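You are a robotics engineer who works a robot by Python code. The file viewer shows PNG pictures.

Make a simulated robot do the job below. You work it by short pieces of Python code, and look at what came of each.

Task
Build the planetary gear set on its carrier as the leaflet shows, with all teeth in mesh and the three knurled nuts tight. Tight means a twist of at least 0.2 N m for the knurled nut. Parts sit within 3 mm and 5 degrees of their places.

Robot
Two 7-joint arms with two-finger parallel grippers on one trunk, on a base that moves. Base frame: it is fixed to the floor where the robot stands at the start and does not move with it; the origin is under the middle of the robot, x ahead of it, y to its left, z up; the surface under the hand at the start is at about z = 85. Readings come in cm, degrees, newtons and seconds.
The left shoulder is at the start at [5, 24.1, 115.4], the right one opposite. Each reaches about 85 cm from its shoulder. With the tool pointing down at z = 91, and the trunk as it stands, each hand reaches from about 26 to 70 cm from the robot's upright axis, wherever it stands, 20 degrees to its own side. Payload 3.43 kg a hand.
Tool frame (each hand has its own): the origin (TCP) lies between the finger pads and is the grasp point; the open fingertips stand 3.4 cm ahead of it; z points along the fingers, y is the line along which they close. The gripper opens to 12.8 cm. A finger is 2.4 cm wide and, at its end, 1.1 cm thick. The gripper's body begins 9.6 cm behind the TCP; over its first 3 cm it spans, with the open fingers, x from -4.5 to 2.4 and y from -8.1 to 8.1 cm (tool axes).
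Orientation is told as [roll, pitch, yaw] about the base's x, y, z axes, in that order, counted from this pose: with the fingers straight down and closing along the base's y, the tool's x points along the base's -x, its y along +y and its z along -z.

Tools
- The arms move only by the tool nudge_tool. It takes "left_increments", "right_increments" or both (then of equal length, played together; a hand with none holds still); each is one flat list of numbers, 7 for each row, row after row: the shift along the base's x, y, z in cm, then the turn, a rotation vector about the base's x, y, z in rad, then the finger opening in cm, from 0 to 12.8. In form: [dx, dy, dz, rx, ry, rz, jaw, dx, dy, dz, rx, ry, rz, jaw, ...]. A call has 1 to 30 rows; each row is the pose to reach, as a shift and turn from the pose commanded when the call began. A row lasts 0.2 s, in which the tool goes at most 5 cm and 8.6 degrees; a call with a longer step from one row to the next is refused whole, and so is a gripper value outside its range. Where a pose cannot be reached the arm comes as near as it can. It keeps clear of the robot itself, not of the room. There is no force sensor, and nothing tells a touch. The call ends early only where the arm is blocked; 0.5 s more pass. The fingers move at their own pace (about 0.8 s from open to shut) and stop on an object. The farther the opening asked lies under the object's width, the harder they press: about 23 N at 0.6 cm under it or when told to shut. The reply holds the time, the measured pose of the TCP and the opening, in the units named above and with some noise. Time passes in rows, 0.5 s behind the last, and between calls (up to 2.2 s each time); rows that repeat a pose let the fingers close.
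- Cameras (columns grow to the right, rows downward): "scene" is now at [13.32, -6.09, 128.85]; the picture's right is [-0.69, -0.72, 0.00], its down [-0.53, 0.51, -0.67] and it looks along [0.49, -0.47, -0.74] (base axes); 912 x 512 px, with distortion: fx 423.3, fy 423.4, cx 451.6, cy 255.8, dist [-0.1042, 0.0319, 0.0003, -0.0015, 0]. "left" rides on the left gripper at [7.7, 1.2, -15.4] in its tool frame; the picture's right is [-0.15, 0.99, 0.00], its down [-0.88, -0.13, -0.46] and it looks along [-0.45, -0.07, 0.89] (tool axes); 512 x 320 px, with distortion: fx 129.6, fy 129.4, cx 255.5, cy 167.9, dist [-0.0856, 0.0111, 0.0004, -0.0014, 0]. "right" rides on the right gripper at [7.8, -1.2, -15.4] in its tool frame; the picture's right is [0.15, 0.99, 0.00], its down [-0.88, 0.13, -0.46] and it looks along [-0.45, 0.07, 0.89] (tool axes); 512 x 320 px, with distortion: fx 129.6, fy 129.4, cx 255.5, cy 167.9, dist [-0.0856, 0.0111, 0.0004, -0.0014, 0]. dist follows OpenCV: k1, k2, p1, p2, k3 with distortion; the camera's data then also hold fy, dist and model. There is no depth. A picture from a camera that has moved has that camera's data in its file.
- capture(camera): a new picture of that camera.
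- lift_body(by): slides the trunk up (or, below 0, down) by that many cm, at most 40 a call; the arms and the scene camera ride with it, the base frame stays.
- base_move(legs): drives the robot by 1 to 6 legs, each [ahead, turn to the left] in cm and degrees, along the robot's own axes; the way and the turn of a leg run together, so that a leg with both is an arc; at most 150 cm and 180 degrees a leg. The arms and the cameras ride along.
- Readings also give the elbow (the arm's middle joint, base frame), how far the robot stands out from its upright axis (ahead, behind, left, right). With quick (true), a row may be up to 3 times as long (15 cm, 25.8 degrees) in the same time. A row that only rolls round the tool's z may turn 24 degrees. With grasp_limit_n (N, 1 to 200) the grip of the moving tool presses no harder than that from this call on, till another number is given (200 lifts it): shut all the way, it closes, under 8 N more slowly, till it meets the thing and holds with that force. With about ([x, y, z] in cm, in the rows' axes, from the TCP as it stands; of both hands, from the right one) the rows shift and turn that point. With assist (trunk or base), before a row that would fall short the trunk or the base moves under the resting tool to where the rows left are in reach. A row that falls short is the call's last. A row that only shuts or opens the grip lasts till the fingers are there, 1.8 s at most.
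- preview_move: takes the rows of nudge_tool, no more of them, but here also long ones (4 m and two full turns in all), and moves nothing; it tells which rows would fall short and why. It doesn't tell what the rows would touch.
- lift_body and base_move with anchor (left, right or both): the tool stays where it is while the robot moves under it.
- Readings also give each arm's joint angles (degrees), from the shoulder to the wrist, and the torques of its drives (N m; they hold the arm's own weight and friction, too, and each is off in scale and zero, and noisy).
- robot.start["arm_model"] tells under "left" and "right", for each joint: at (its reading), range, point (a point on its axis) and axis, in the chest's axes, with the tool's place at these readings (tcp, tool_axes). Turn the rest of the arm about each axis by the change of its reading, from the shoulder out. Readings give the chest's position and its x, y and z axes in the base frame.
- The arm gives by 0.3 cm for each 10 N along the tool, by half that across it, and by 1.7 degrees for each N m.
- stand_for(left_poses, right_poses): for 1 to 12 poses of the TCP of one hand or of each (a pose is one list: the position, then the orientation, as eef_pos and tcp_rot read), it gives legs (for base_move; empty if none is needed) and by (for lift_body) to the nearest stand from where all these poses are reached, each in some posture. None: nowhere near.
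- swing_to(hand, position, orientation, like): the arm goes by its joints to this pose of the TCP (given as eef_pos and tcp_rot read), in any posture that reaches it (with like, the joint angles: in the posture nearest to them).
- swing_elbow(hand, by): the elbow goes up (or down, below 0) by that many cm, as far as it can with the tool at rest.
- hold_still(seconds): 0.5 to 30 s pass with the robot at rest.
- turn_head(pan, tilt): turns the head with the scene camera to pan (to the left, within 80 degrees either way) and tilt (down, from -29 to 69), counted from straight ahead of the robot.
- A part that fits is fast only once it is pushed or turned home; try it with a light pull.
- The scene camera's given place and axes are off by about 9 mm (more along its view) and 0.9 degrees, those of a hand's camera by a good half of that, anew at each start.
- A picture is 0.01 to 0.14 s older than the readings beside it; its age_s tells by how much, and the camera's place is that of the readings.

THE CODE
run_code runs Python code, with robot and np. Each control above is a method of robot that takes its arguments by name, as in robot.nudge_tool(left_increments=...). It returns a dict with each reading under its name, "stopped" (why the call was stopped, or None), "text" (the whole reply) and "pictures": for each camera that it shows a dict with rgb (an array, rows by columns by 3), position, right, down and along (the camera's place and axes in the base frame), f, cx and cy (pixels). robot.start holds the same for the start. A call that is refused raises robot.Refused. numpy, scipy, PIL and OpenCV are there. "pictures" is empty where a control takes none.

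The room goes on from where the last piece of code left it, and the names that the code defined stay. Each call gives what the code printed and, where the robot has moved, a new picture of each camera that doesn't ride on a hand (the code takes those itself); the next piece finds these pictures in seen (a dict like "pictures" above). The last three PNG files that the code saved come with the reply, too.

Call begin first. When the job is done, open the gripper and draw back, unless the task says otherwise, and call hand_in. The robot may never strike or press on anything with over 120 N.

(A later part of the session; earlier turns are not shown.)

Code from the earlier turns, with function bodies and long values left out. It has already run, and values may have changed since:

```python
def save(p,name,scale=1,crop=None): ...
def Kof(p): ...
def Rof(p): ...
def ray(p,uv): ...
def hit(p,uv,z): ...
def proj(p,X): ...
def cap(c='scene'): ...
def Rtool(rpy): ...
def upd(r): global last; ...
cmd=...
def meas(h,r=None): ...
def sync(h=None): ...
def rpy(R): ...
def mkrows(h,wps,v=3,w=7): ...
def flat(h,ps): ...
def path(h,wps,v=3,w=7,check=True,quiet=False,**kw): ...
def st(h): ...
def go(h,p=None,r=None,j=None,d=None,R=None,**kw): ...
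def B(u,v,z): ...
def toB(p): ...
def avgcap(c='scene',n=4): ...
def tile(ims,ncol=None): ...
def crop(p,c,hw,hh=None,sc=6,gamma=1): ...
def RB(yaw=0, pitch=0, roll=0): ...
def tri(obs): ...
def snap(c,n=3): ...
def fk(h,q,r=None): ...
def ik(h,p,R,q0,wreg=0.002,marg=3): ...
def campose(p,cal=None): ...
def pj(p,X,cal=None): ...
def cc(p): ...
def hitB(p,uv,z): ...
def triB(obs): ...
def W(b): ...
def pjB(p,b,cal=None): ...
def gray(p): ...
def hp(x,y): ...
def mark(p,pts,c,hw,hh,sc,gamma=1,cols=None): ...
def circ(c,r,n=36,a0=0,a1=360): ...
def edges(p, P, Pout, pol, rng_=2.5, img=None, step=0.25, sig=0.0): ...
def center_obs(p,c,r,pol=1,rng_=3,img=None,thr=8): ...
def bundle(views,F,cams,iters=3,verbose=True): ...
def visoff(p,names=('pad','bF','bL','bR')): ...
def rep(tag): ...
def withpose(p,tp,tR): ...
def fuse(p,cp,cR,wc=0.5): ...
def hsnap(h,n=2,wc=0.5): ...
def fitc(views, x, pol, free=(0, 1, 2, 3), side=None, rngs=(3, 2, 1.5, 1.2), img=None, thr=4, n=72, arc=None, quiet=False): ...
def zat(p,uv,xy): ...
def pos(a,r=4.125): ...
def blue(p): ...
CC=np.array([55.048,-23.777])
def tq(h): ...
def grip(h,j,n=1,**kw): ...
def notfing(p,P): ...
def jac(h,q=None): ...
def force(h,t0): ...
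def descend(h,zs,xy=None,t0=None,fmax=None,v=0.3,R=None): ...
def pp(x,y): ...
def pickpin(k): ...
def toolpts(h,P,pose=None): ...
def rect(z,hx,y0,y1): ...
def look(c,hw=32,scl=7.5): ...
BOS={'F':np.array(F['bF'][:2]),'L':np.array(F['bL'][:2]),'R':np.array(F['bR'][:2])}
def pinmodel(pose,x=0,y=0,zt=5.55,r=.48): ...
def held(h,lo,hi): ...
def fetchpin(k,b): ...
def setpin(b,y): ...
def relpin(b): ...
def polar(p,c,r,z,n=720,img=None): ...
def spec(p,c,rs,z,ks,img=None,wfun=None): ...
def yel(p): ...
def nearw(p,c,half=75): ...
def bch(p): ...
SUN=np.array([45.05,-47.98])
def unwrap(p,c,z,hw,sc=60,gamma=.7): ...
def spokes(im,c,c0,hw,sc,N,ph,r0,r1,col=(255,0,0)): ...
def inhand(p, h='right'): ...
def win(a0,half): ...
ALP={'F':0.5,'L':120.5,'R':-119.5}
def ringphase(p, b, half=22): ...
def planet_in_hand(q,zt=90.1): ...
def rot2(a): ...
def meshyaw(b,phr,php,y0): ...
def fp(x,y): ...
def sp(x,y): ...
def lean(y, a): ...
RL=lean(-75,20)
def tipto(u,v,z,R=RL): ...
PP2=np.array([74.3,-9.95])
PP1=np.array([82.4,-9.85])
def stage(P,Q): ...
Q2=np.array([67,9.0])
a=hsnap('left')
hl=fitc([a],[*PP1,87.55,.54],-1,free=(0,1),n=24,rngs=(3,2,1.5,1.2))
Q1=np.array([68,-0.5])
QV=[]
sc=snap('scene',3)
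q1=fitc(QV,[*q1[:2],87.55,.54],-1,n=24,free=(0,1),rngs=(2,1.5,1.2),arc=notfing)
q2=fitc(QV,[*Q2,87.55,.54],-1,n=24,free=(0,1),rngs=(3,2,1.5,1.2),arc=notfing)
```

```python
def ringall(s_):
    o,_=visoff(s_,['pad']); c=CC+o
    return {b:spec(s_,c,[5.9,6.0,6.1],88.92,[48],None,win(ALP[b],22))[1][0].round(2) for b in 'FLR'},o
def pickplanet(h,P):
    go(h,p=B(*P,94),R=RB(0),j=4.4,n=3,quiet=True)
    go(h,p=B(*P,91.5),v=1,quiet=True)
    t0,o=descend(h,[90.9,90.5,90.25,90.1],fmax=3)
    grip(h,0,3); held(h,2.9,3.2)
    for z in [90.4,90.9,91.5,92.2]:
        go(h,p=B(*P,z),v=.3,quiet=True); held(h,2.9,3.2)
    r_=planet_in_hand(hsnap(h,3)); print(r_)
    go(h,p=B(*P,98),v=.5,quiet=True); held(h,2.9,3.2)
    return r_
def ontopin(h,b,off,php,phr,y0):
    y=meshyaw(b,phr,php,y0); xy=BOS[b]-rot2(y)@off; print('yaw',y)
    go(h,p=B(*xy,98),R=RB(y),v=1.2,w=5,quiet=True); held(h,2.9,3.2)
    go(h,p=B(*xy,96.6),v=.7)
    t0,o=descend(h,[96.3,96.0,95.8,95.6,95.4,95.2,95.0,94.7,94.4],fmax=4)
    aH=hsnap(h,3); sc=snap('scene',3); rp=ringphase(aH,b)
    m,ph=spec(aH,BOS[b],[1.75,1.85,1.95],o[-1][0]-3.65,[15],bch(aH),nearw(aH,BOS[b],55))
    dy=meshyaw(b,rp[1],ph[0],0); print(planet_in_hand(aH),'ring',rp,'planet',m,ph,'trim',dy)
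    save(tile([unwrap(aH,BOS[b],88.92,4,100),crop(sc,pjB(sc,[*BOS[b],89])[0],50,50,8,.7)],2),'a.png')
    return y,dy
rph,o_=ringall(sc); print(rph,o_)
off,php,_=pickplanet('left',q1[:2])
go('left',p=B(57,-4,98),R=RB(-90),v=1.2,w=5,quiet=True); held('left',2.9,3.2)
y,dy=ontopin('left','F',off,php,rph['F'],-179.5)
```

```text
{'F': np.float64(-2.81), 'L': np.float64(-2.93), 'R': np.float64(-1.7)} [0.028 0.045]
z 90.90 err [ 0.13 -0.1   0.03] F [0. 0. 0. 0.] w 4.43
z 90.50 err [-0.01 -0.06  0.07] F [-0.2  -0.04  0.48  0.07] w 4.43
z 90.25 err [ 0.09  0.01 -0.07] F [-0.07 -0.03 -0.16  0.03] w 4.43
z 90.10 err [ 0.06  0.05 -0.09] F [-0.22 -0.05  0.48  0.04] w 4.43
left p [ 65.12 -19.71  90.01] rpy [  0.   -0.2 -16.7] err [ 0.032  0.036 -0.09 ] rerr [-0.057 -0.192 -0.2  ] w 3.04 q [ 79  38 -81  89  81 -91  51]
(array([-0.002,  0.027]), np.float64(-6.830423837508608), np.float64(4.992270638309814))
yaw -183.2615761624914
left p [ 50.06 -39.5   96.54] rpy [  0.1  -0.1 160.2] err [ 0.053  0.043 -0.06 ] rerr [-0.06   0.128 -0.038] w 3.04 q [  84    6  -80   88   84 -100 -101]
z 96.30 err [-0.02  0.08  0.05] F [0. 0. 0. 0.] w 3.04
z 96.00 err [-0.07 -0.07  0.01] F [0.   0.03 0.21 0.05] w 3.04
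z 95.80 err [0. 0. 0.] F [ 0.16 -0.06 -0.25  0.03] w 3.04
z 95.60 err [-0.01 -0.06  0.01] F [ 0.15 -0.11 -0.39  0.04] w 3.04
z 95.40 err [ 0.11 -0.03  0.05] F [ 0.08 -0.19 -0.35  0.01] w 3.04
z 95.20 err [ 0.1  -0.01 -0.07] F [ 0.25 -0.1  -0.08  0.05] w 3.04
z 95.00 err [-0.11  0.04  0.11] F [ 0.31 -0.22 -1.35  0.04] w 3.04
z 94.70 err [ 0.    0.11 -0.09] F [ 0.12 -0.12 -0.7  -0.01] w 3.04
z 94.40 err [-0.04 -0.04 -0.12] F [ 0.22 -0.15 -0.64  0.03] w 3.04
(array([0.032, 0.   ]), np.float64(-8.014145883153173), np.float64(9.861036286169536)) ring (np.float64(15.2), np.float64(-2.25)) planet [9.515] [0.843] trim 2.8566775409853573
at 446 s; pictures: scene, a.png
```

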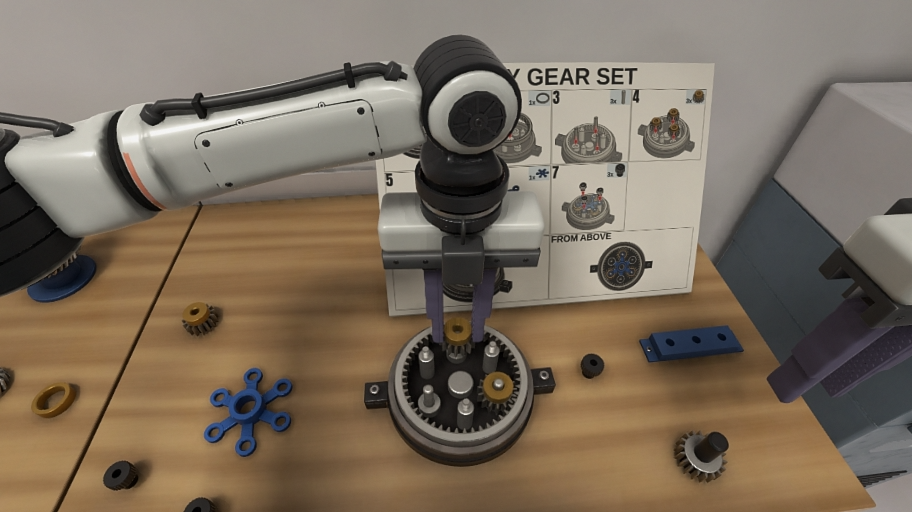

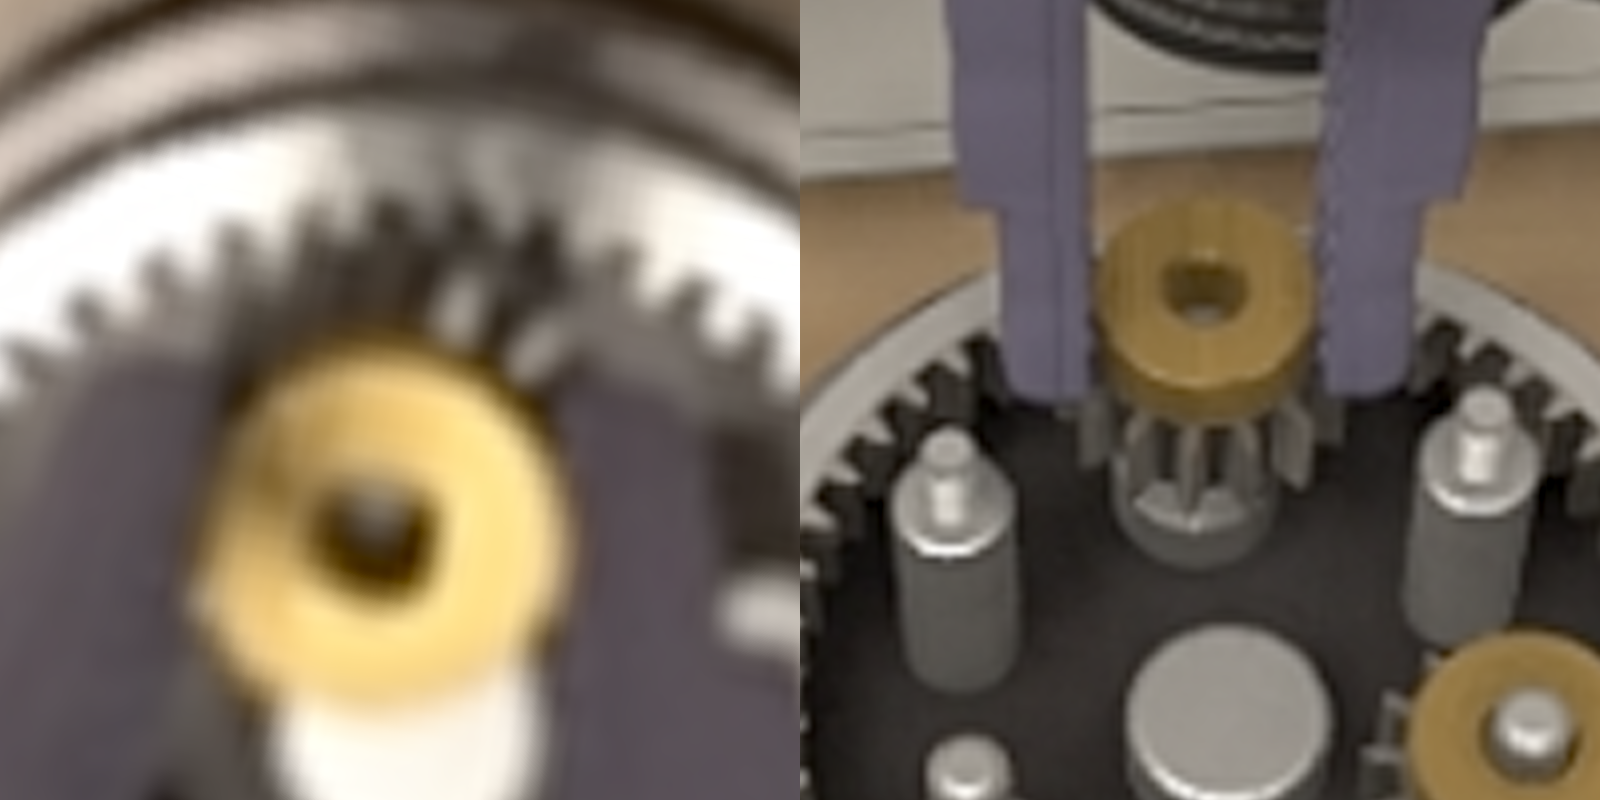

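```python
def seatplanet(h,y):
    go(h,R=RB(y),quiet=True)
    t0,o=descend(h,[94.2,94.05,93.9,93.7,93.5,93.2,93.0,92.8,92.6,92.4],fmax=4.5)
    if o[-1][0]>92.65: return False
    b=toB(cmd[h]['p']); go(h,p=B(b[0],b[1],92.65),quiet=True); grip(h,3.6,2)
    go(h,d=[0,0,2.5],v=.6,quiet=True); go(h,d=[0,0,3],quiet=True); return True
ok=seatplanet('left',y+1.8); print(ok)
if ok:
    go('left',p=B(58,-4,99),R=RB(-90),quiet=True)
    go('left',p=B(67,9,96),R=RB(0),quiet=True)
    sc=snap('scene',3); rph,o_=ringall(sc); print(rph,o_)
    save(unwrap(sc,CC,88.92,7.5,80),'a.png')
```

```text
z 94.20 err [-0.1  -0.13  0.05] F [0. 0. 0. 0.] w 3.04
z 94.05 err [-0.08  0.15 -0.04] F [-0.03 -0.03  0.44  0.02] w 3.04
z 93.90 err [ 0.04  0.04 -0.04] F [ 0.07 -0.13 -0.09 -0.01] w 3.04
z 93.70 err [ 0.08 -0.01  0.01] F [ 0.01 -0.24  0.13 -0.02] w 3.04
z 93.50 err [ 0.04 -0.08  0.  ] F [-0.05  0.02  0.1  -0.02] w 3.04
z 93.20 err [-0.03 -0.1  -0.02] F [-0.1  -0.02 -0.55  0.  ] w 3.04
z 93.00 err [ 0.09 -0.02  0.01] F [ 0.08 -0.05  0.09 -0.03] w 3.04
z 92.80 err [ 0.03 -0.01 -0.06] F [ 0.57 -0.1  -0.25  0.02] w 3.04
z 92.60 err [ 0.03 -0.04  0.07] F [-0.3   0.45  2.67  0.03] w 3.04
z 92.40 err [ 0.03 -0.04  0.27] F [-0.29  0.54  6.65  0.03] w 3.04
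left p [ 50.01 -39.6   92.67] rpy [  0.   -0.1 162. ] err [ 0.003 -0.057  0.02 ] rerr [ 0.031  0.095 -0.038] w 3.57 q [  84    6  -85   88   84  -94 -100]
True
{'F': np.float64(-3.26), 'L': np.float64(-3.04), 'R': np.float64(-1.74)} [ 0.021 -0.01 ]
at 462 s; pictures: scene, a.png
```

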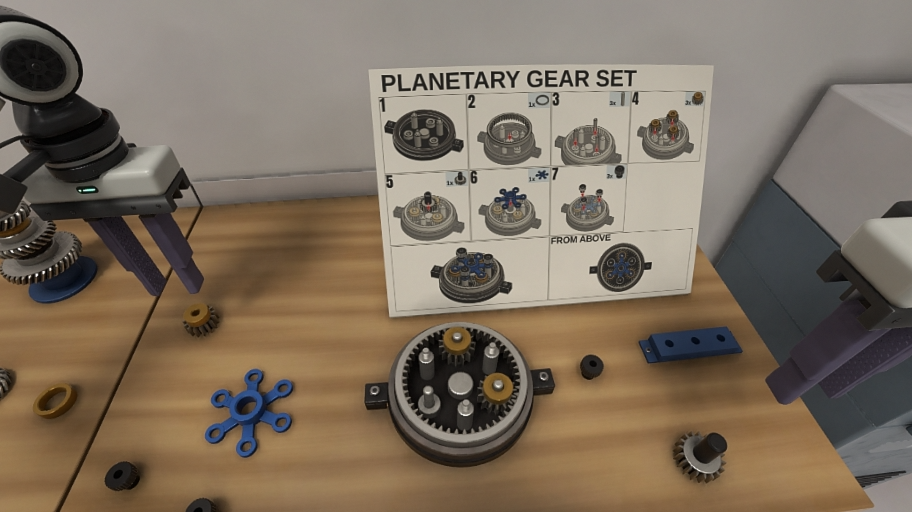

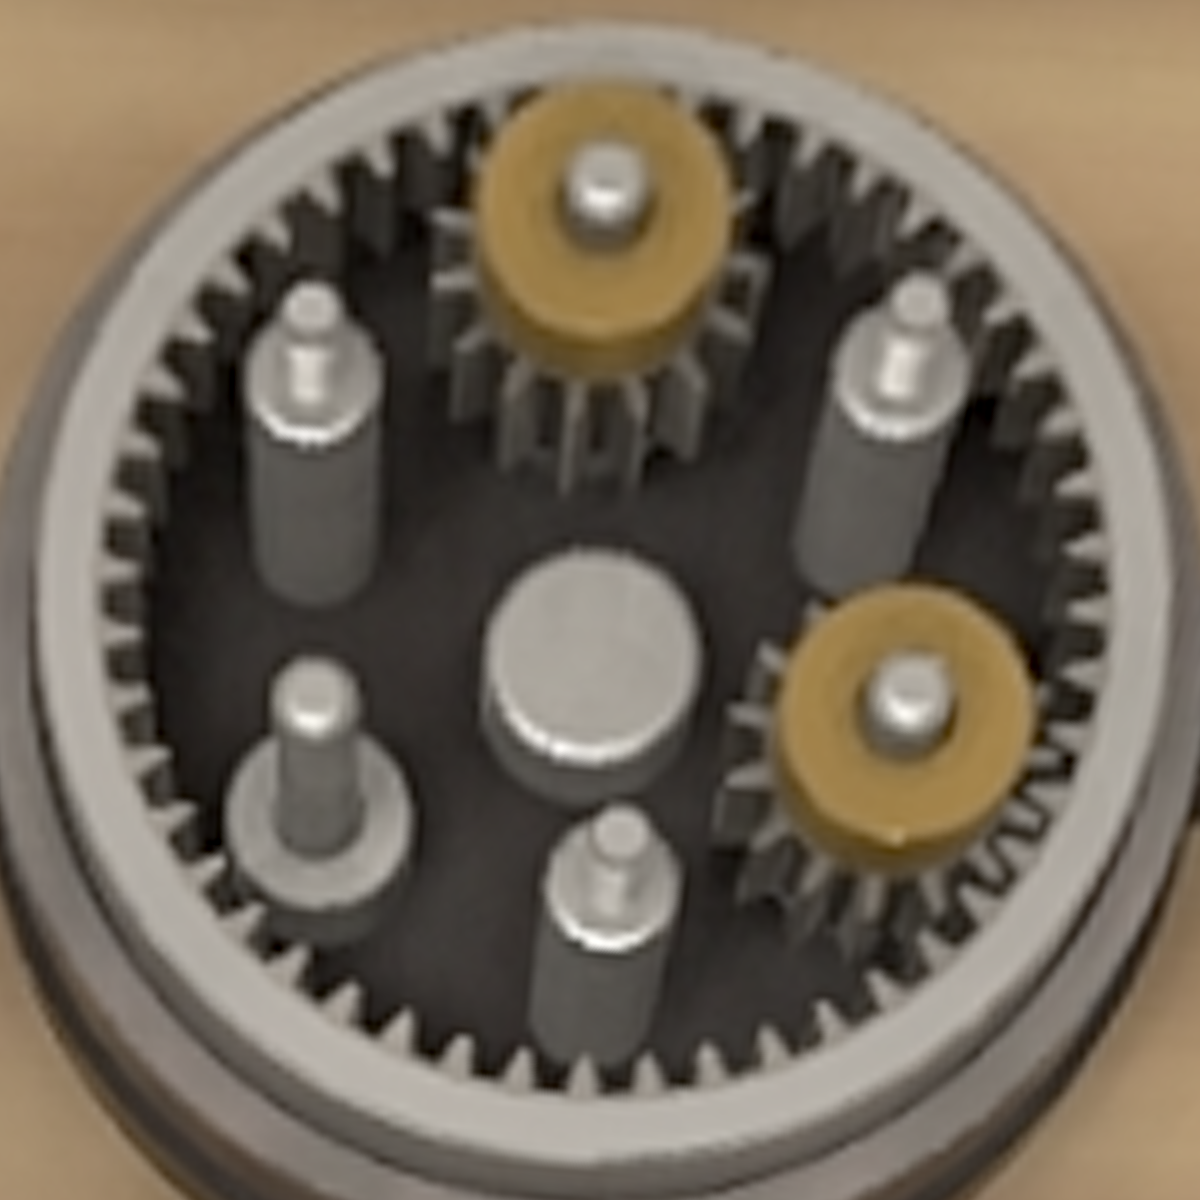

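```python
off,php,_=pickplanet('left',q2[:2])
go('left',p=B(56,-4,98),R=RB(-40),v=1.2,w=5,quiet=True); held('left',2.9,3.2)
y,dy=ontopin('left','L',off,php,-3.0,-59.5)
```

```text
z 90.90 err [ 0.16 -0.1  -0.09] F [0. 0. 0. 0.] w 4.43
z 90.50 err [ 0.04  0.02 -0.12] F [ 0.05  0.12 -0.17 -0.05] w 4.43
z 90.25 err [ 0.1   0.05 -0.04] F [-0.04  0.1   0.23 -0.03] w 4.43
z 90.10 err [ 0.1  -0.    0.03] F [-0.06  0.08 -0.17 -0.07] w 4.43
left p [ 66.88 -10.33  90.11] rpy [  0.   -0.3 -16.5] err [ 0.077 -0.014  0.01 ] rerr [-0.085 -0.288  0.   ] w 3.06 q [ 78  51 -80  92  82 -90  41]
(array([-0.057,  0.026]), np.float64(10.780736467076162), np.float64(3.5342390739913743))
yaw -57.480736467076156
left p [ 44.92 -34.5   96.63] rpy [ -0.3  -0.3 -73.9] err [-0.097 -0.002  0.03 ] rerr [-0.371  0.205  0.08 ] w 3.06 q [ 85  14 -82 107  88 -98  36]
z 96.30 err [ 0.06  0.03 -0.03] F [0. 0. 0. 0.] w 3.06
z 96.00 err [ 0.01 -0.03 -0.02] F [ 0.38 -0.52 -0.74 -0.08] w 3.06
z 95.80 err [ 0.01 -0.04  0.03] F [-0.02 -0.06 -0.27 -0.  ] w 3.06
z 95.60 err [-0.02 -0.04  0.17] F [ 0.09  0.16 -0.21 -0.01] w 3.06
z 95.40 err [-0.02 -0.06  0.05] F [ 0.13 -0.08 -0.61  0.01] w 3.06
z 95.20 err [-0.03  0.03  0.05] F [-0.12  0.05  0.76 -0.01] w 3.06
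z 95.00 err [-0.09  0.14  0.05] F [ 0.05 -0.1   0.04 -0.02] w 3.06
z 94.70 err [-0.01  0.02  0.06] F [-0.1   0.01  0.57  0.02] w 3.06
z 94.40 err [ 0.15 -0.04 -0.07] F [ 0.07 -0.07 -0.81  0.  ] w 3.06
(array([-0.161,  0.028]), np.float64(10.171284496452436), np.float64(4.173431438870041)) ring (np.float64(9.7), np.float64(-2.21)) planet [6.509] [0.313] trim 3.5149566982243527
at 486 s; pictures: scene, a.png
```

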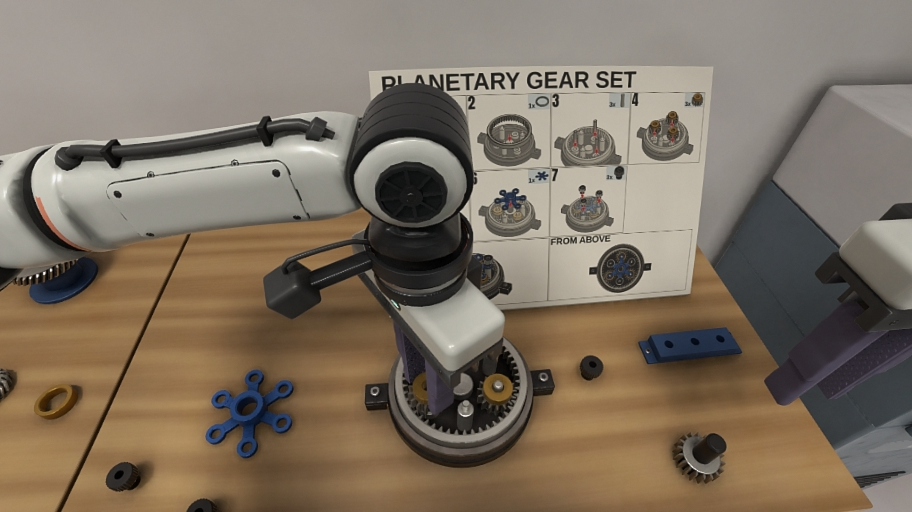

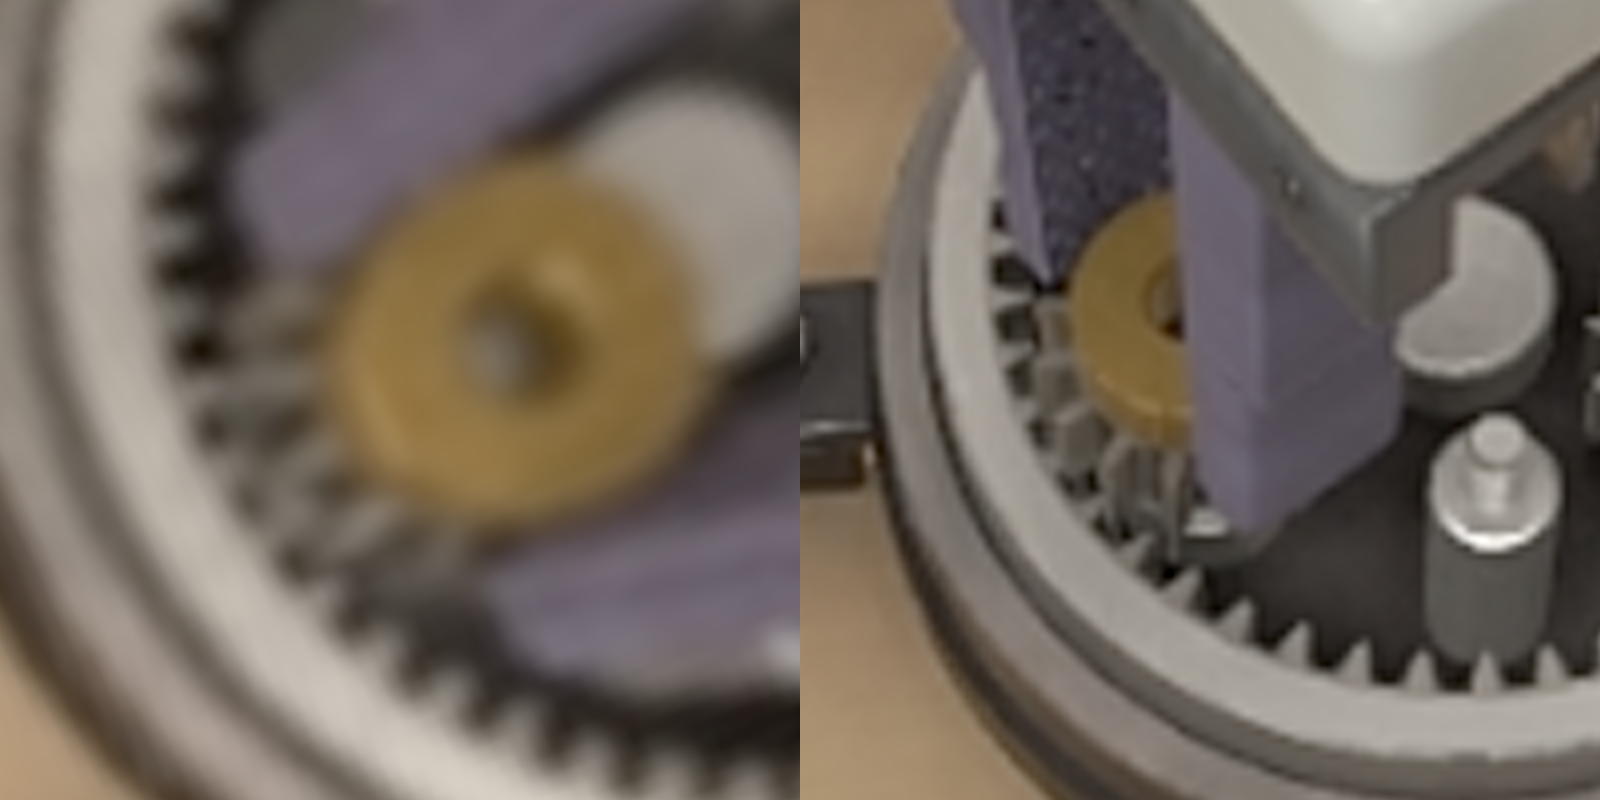

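```python
ok=seatplanet('left',y+2); print(ok)
if ok:
    go('left',p=B(CC[0]+6,CC[1],96),R=RB(0),j=9,quiet=True); a=hsnap('left',3)
    go('left',p=B(54,4,99),R=RB(0),quiet=True)
    sc=snap('scene',4); rph,o_=ringall(sc); print(rph,o_,visoff(a,['pad']))
    for b in 'FLR':
        for q in (a,sc):
            o_=visoff(q,['pad'])[0]
            print(b,q['cam'],spec(q,BOS[b]+o_,[1.75,1.85,1.95],89.0,[15],bch(q),nearw(q,BOS[b],90)))
    save(tile([unwrap(sc,CC,88.95,7.5,64),unwrap(a,CC,88.95,7.5,64)]),'a.png')
```

```text
z 94.20 err [0.01 0.02 0.03] F [0. 0. 0. 0.] w 3.06
z 94.05 err [-0.06  0.02 -0.01] F [-0.17  0.2   0.51  0.01] w 3.06
z 93.90 err [-0.03  0.04 -0.04] F [-0.12  0.01 -0.08 -0.05] w 3.06
z 93.70 err [0.02 0.01 0.  ] F [ 0.02  0.    0.21 -0.  ] w 3.06
z 93.50 err [-0.06 -0.01  0.1 ] F [ 0.04  0.04  0.39 -0.  ] w 3.06
z 93.20 err [ 0.01 -0.03 -0.07] F [-0.11  0.01  0.32 -0.  ] w 3.06
z 93.00 err [ 0.11 -0.12  0.01] F [ 0.23  0.78 -0.2  -0.06] w 3.06
z 92.80 err [ 0.08 -0.04  0.07] F [ 0.02  0.66  0.44 -0.01] w 3.06
z 92.60 err [0.05 0.01 0.16] F [ 0.01  0.5   0.77 -0.02] w 3.06
z 92.40 err [0.04 0.02 0.36] F [-0.59  1.29  6.99 -0.03] w 3.06
left p [ 45.07 -34.49  92.76] rpy [  0.1   0.1 -72.2] err [0.053 0.008 0.11 ] rerr [ 0.126 -0.064 -0.219] w 3.66 q [ 81  14 -85 107  83 -95  37]
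True
{'F': np.float64(-3.28), 'L': np.float64(-2.88), 'R': np.float64(-1.62)} [ 0.035 -0.021] (array([ 0.06, -0.09]), 1)
F left (array([9.816]), array([3.058]))
F scene (array([9.849]), array([2.64]))
L left (array([15.77]), array([3.418]))
L scene (array([7.847]), array([4.009]))
R left (array([18.524]), array([3.718]))
R scene (array([9.216]), array([3.946]))
at 500 s; pictures: scene, a.png
```

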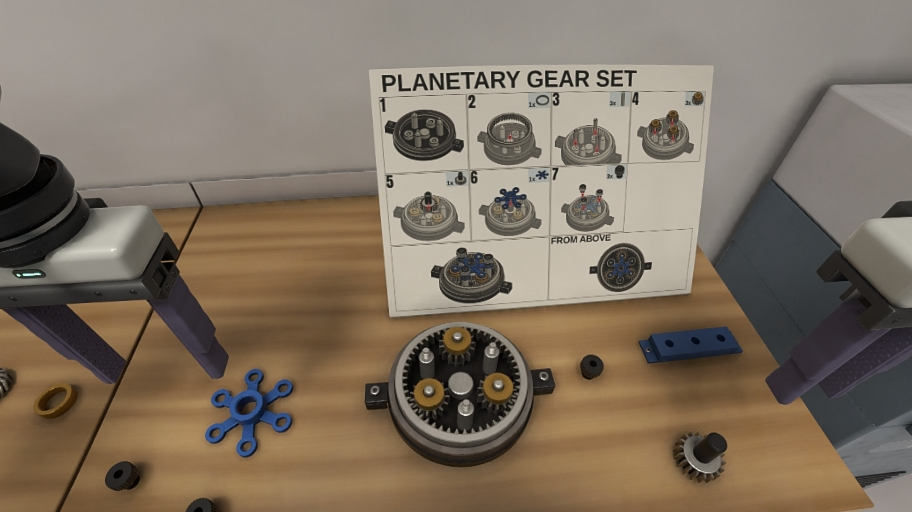

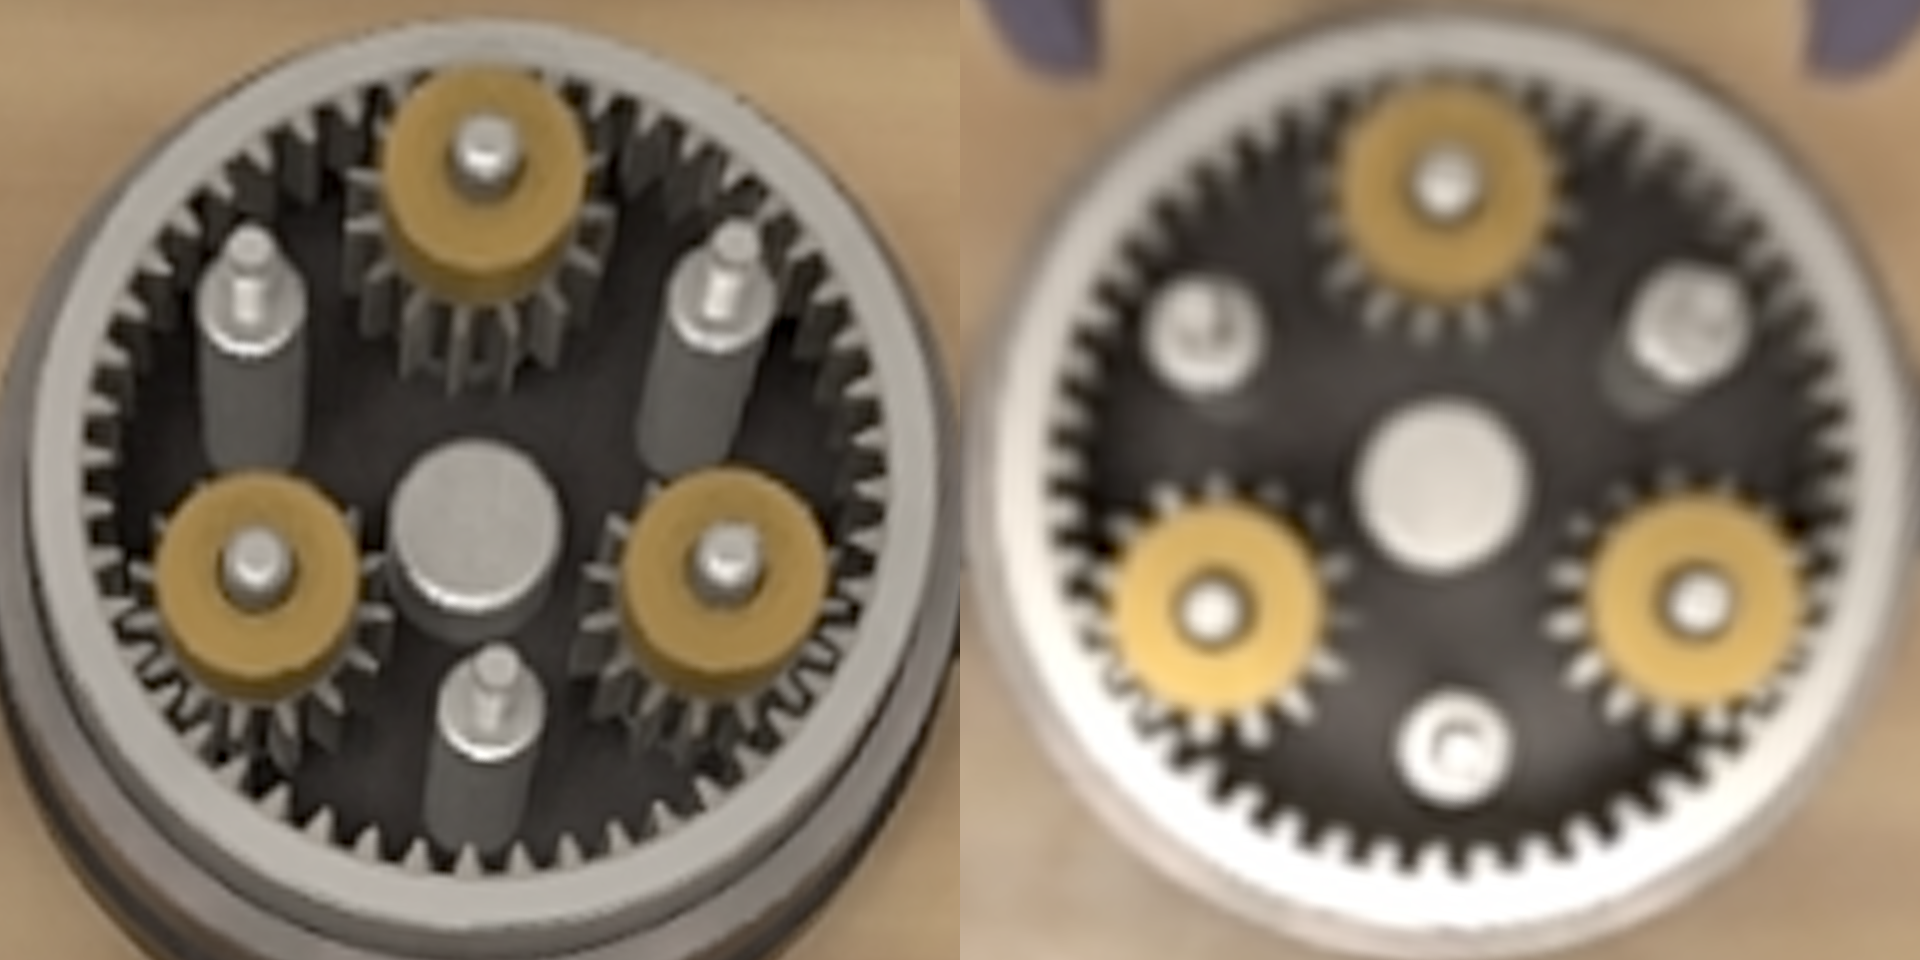

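```python
UV=[]
for u,v,z,yy in [(46,-48,96,0),(45,-48,96,90),(45,-48,96,-70),(45,-48,95,0)]:
    go('right',p=B(u,v,z),R=RB(yy),j=7,quiet=True); UV.append(hsnap('right'))
sh=fitc(UV+[sc],[*SUN,89.8,.98],-1,n=48,rngs=(2,1.5,1.2),side='far')
sb=fitc(UV,[*SUN,86.5,.98],-1,n=48,rngs=(2,1.5,1.2),side='near')
SUN=(sh[:2]+sb[:2])/2
print([spec(p,SUN,[2.1,2.2,2.3],86.45,[18],bch(p),nearw(p,SUN,100)) for p in UV])
go('right',p=B(*SUN,95),j=3.4,n=2,quiet=True)
go('right',p=B(*SUN,91.15),v=.8); t0=tq('right')
grip('right',0,3); held('right',1.7,2.1); print(force('right',t0))
for z in [91.5,92,92.6,93.2]:
    go('right',p=B(*SUN,z),v=.3,quiet=True); held('right',1.7,2.1)
aH=hsnap('right',3); qq=withpose(aH,B(0,0,91.15),RB(0))
sb=fitc([qq],[0,0,86.5,.98],-1,n=48,free=(0,1),rngs=(2,1.5,1.2),side='near',arc=notfing)
print(spec(qq,[0,0],[2.1,2.2,2.3],86.45,[18],bch(qq),nearw(qq,[0,0],55)))
save(spokes(unwrap(qq,[0,0],86.45,3.5,100),[0,0],[0,0],3.5,100,18,1.4,2.5,3),'a.png')
```

```text
circle [ 45.059 -48.03   89.764   0.955] n 125 mad 0.145
circle [ 45.031 -48.03   86.622   0.951] n 101 mad 0.13
[(array([7.635]), array([2.437])), (array([9.462]), array([0.637])), (array([7.988]), array([2.])), (array([6.225]), array([1.625]))]
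right p [ 29.58 -58.91  91.11] rpy [  0.2   0.  -16.4] err [ 0.031 -0.065 -0.04 ] rerr [ 0.192 -0.057  0.1  ] w 3.44 q [ 59  78 -66 142  81 -91  62]
right p [ 29.58 -58.89  91.11] rpy [  0.2   0.  -16.4] err [ 0.031 -0.045 -0.04 ] rerr [ 0.192 -0.057  0.1  ] w 1.94 q [ 59  78 -66 142  81 -91  62]
[-0.067  0.574 -0.242  0.007]
circle [ 0.06   0.018 86.5    0.98 ] n 10 mad 0.019
(array([7.865]), array([1.635]))
at 518 s; pictures: scene, a.png
```

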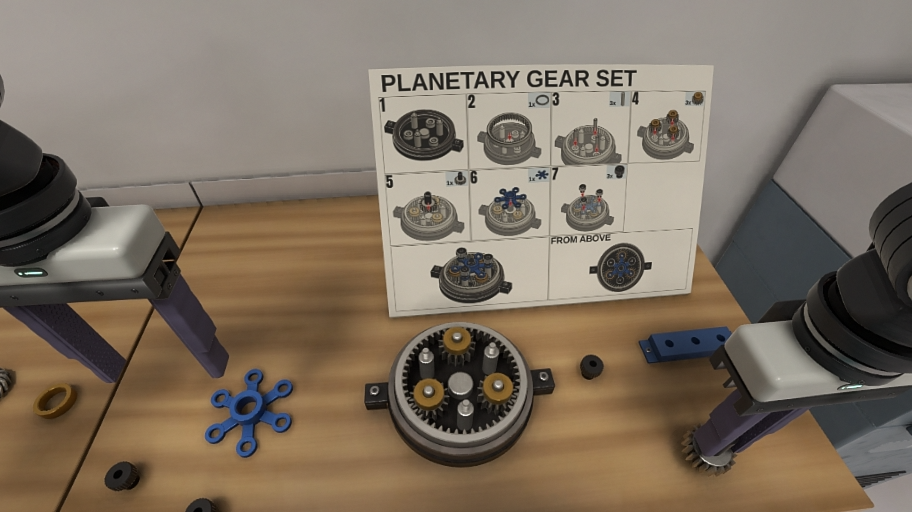

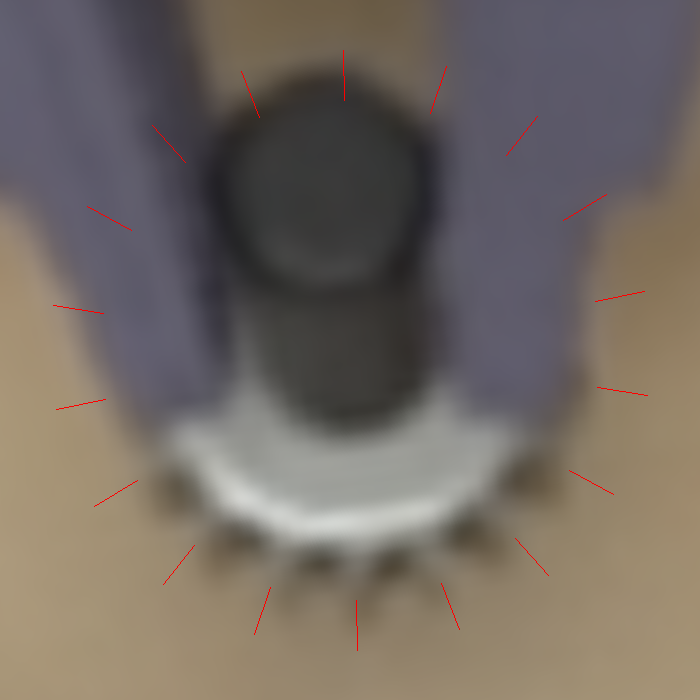

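```python
go('right',p=B(*SUN,99.5),v=.5,quiet=True); held('right',1.7,2.1)
go('right',p=B(*CC,99.5),R=RB(-3.5),v=1.2,quiet=True); held('right',1.7,2.1)
go('right',p=B(*CC,97.3),v=.6)
aH=hsnap('right',3); sc=snap('scene',3)
t0,o=descend('right',[97,96.7,96.4,96.2,96.0,95.8,95.5,95.3,95.15,95.0,94.8,94.6,94.3,94.0,93.8,93.6,93.45],fmax=4)
aI=hsnap('right',3); sc2=snap('scene',3)
save(tile([crop(q,pjB(q,[*CC,90])[0],hw,hw,450/hw,.7) for q,hw in ((aH,36),(sc,70),(aI,36),(sc2,70))],2),'a.png')
```

```text
right p [ 46.01 -38.5   97.23] rpy [  0.1  -0.3 -19.9] err [-0.018 -0.068 -0.07 ] rerr [-0.008 -0.316  0.1  ] w 1.94 q [  87   21  -80  109   90 -100   91]
z 97.00 err [-0.11 -0.15  0.07] F [0. 0. 0. 0.] w 1.94
z 96.70 err [-0.1   0.06 -0.07] F [ 0.05 -0.15 -0.31 -0.  ] w 1.94
z 96.40 err [-0.01  0.05 -0.02] F [-0.21 -0.1   0.81  0.  ] w 1.94
z 96.20 err [ 0.01  0.11 -0.11] F [ 0.05 -0.04  0.04  0.  ] w 1.94
z 96.00 err [ 0.01  0.08 -0.05] F [ 0.13  0.04 -0.12 -0.01] w 1.94
z 95.80 err [-0.04  0.12 -0.02] F [ 0.11 -0.01  0.11 -0.01] w 1.94
z 95.50 err [0.07 0.   0.02] F [0.04 0.15 0.17 0.03] w 1.94
z 95.30 err [-0.09 -0.07 -0.04] F [ 0.27  0.1   0.02 -0.02] w 1.94
z 95.15 err [-0.04  0.   -0.04] F [-0.2  -0.17  1.22 -0.03] w 1.94
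z 95.00 err [ 0.07  0.   -0.05] F [ 0.14 -0.07  0.14 -0.  ] w 1.94
z 94.80 err [ 0.08 -0.1  -0.1 ] F [ 0.09 -0.12  0.06 -0.01] w 1.94
z 94.60 err [-0.03  0.1  -0.07] F [ 0.22  0.03 -0.39 -0.02] w 1.94
z 94.30 err [-0.12 -0.11  0.03] F [ 0.01  0.09 -0.69 -0.04] w 1.94
z 94.00 err [-0.04 -0.02 -0.06] F [-0.11 -0.07  0.75 -0.02] w 1.94
z 93.80 err [ 0.04  0.02 -0.07] F [ 0.04 -0.01  0.08 -0.  ] w 1.94
z 93.60 err [-0.03  0.01  0.06] F [-0.14 -0.42  3.06 -0.02] w 1.94
z 93.45 err [-0.02  0.02  0.21] F [-0.08 -0.42  6.06 -0.03] w 1.94
at 535 s; pictures: scene, a.png
```

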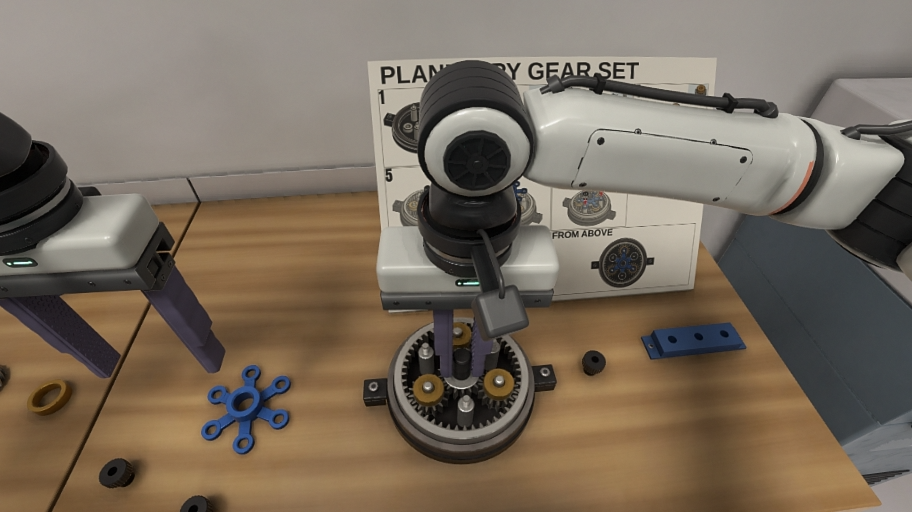

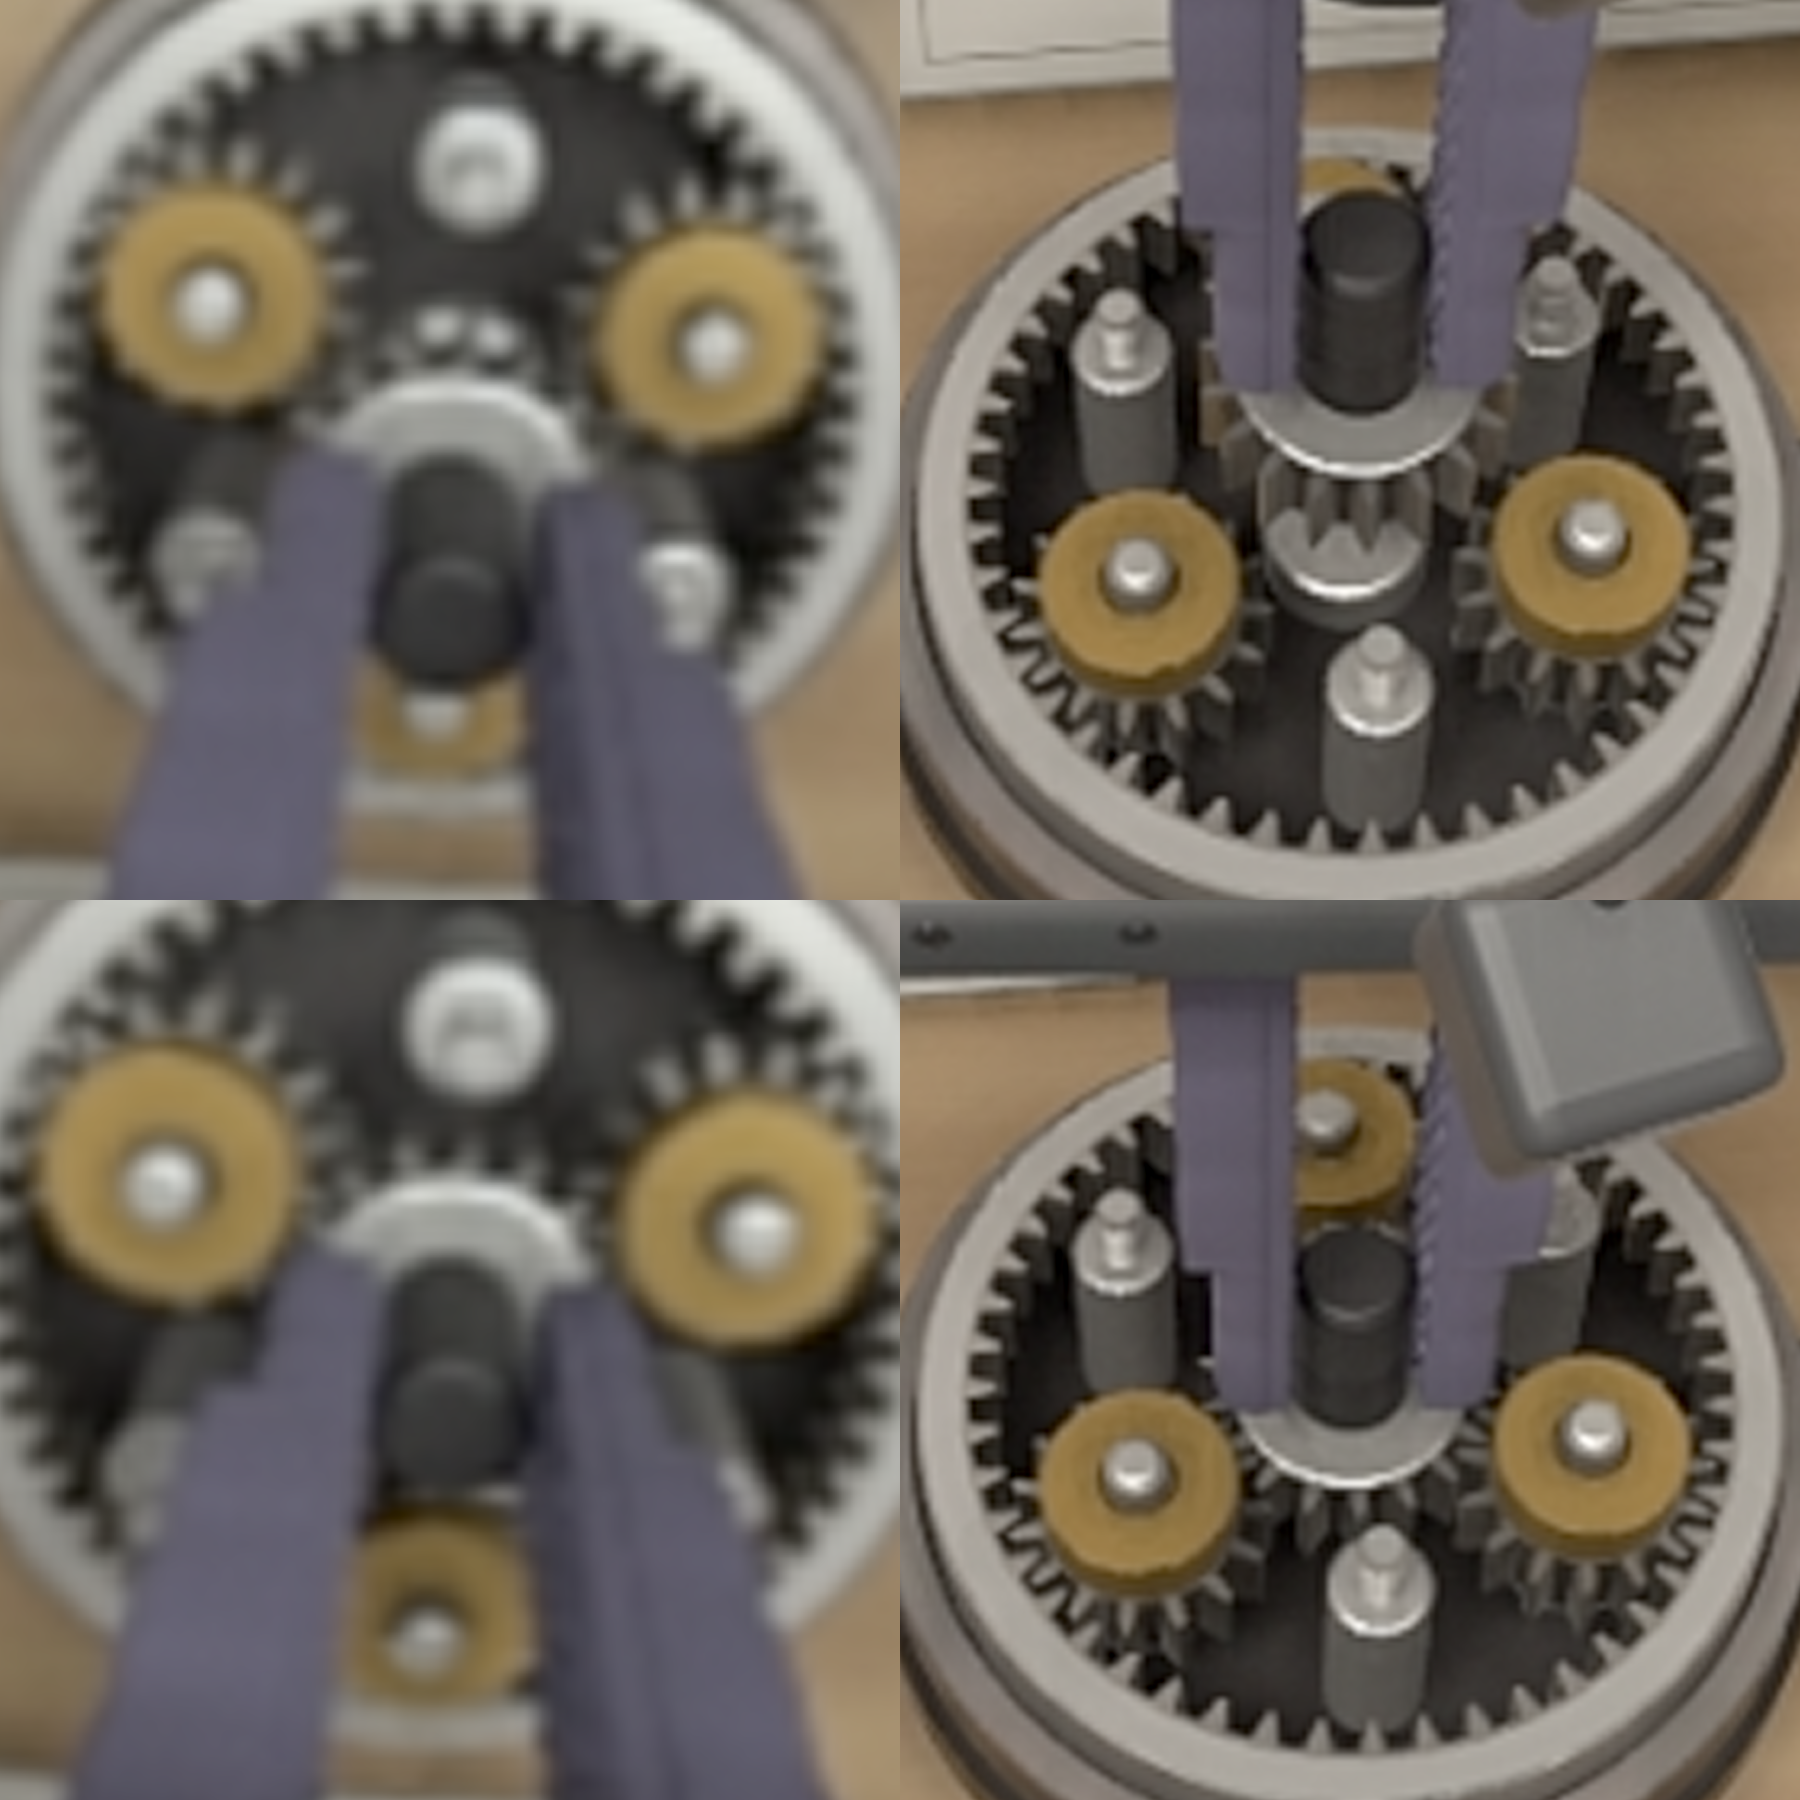

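```python
go('right',p=B(*CC,93.7),quiet=True); grip('right',2.6,2)
go('right',d=[0,0,3],v=.6,quiet=True); go('right',d=[0,0,3],quiet=True)
go('right',p=B(48,-52,100),R=RB(0),quiet=True)
SP0=hitB(sc2,(244,402),86.6)[:2]; print(SP0)
XV=[]
for du,dv,z,yy in [(0,0,93,0),(0,0,93,-90),(-1,0,94,-170),(0,0,93,-60),(0,0,93,70),(5,0,92,0)]:
    go('left',p=B(SP0[0]+du,SP0[1]+dv,z),R=RB(yy),j=12.8,quiet=True); XV.append(hsnap('left'))
go('left',p=B(50,14,100),R=RB(0),quiet=True)
sc=snap('scene',4)
save(tile([unwrap(p,SP0,85.4,6,50) for p in XV[:5]+[sc]],3),'a.png')
save(tile([crop(sc,(513,205),45,40,10),crop(sc,(473,275),45,40,10),crop(sc,(620,265),45,40,10),crop(sc,(590,205),45,40,10)],2),'b.png')
```

```text
right p [ 46.   -38.41  93.66] rpy [  0.1  -0.2 -19.9] err [-0.028  0.022 -0.04 ] rerr [ 0.026 -0.222  0.1  ] w 2.62 q [ 83  21 -82 109  86 -97  90]
[54.332 -0.36 ]
at 560 s; pictures: scene, a.png, b.png
```

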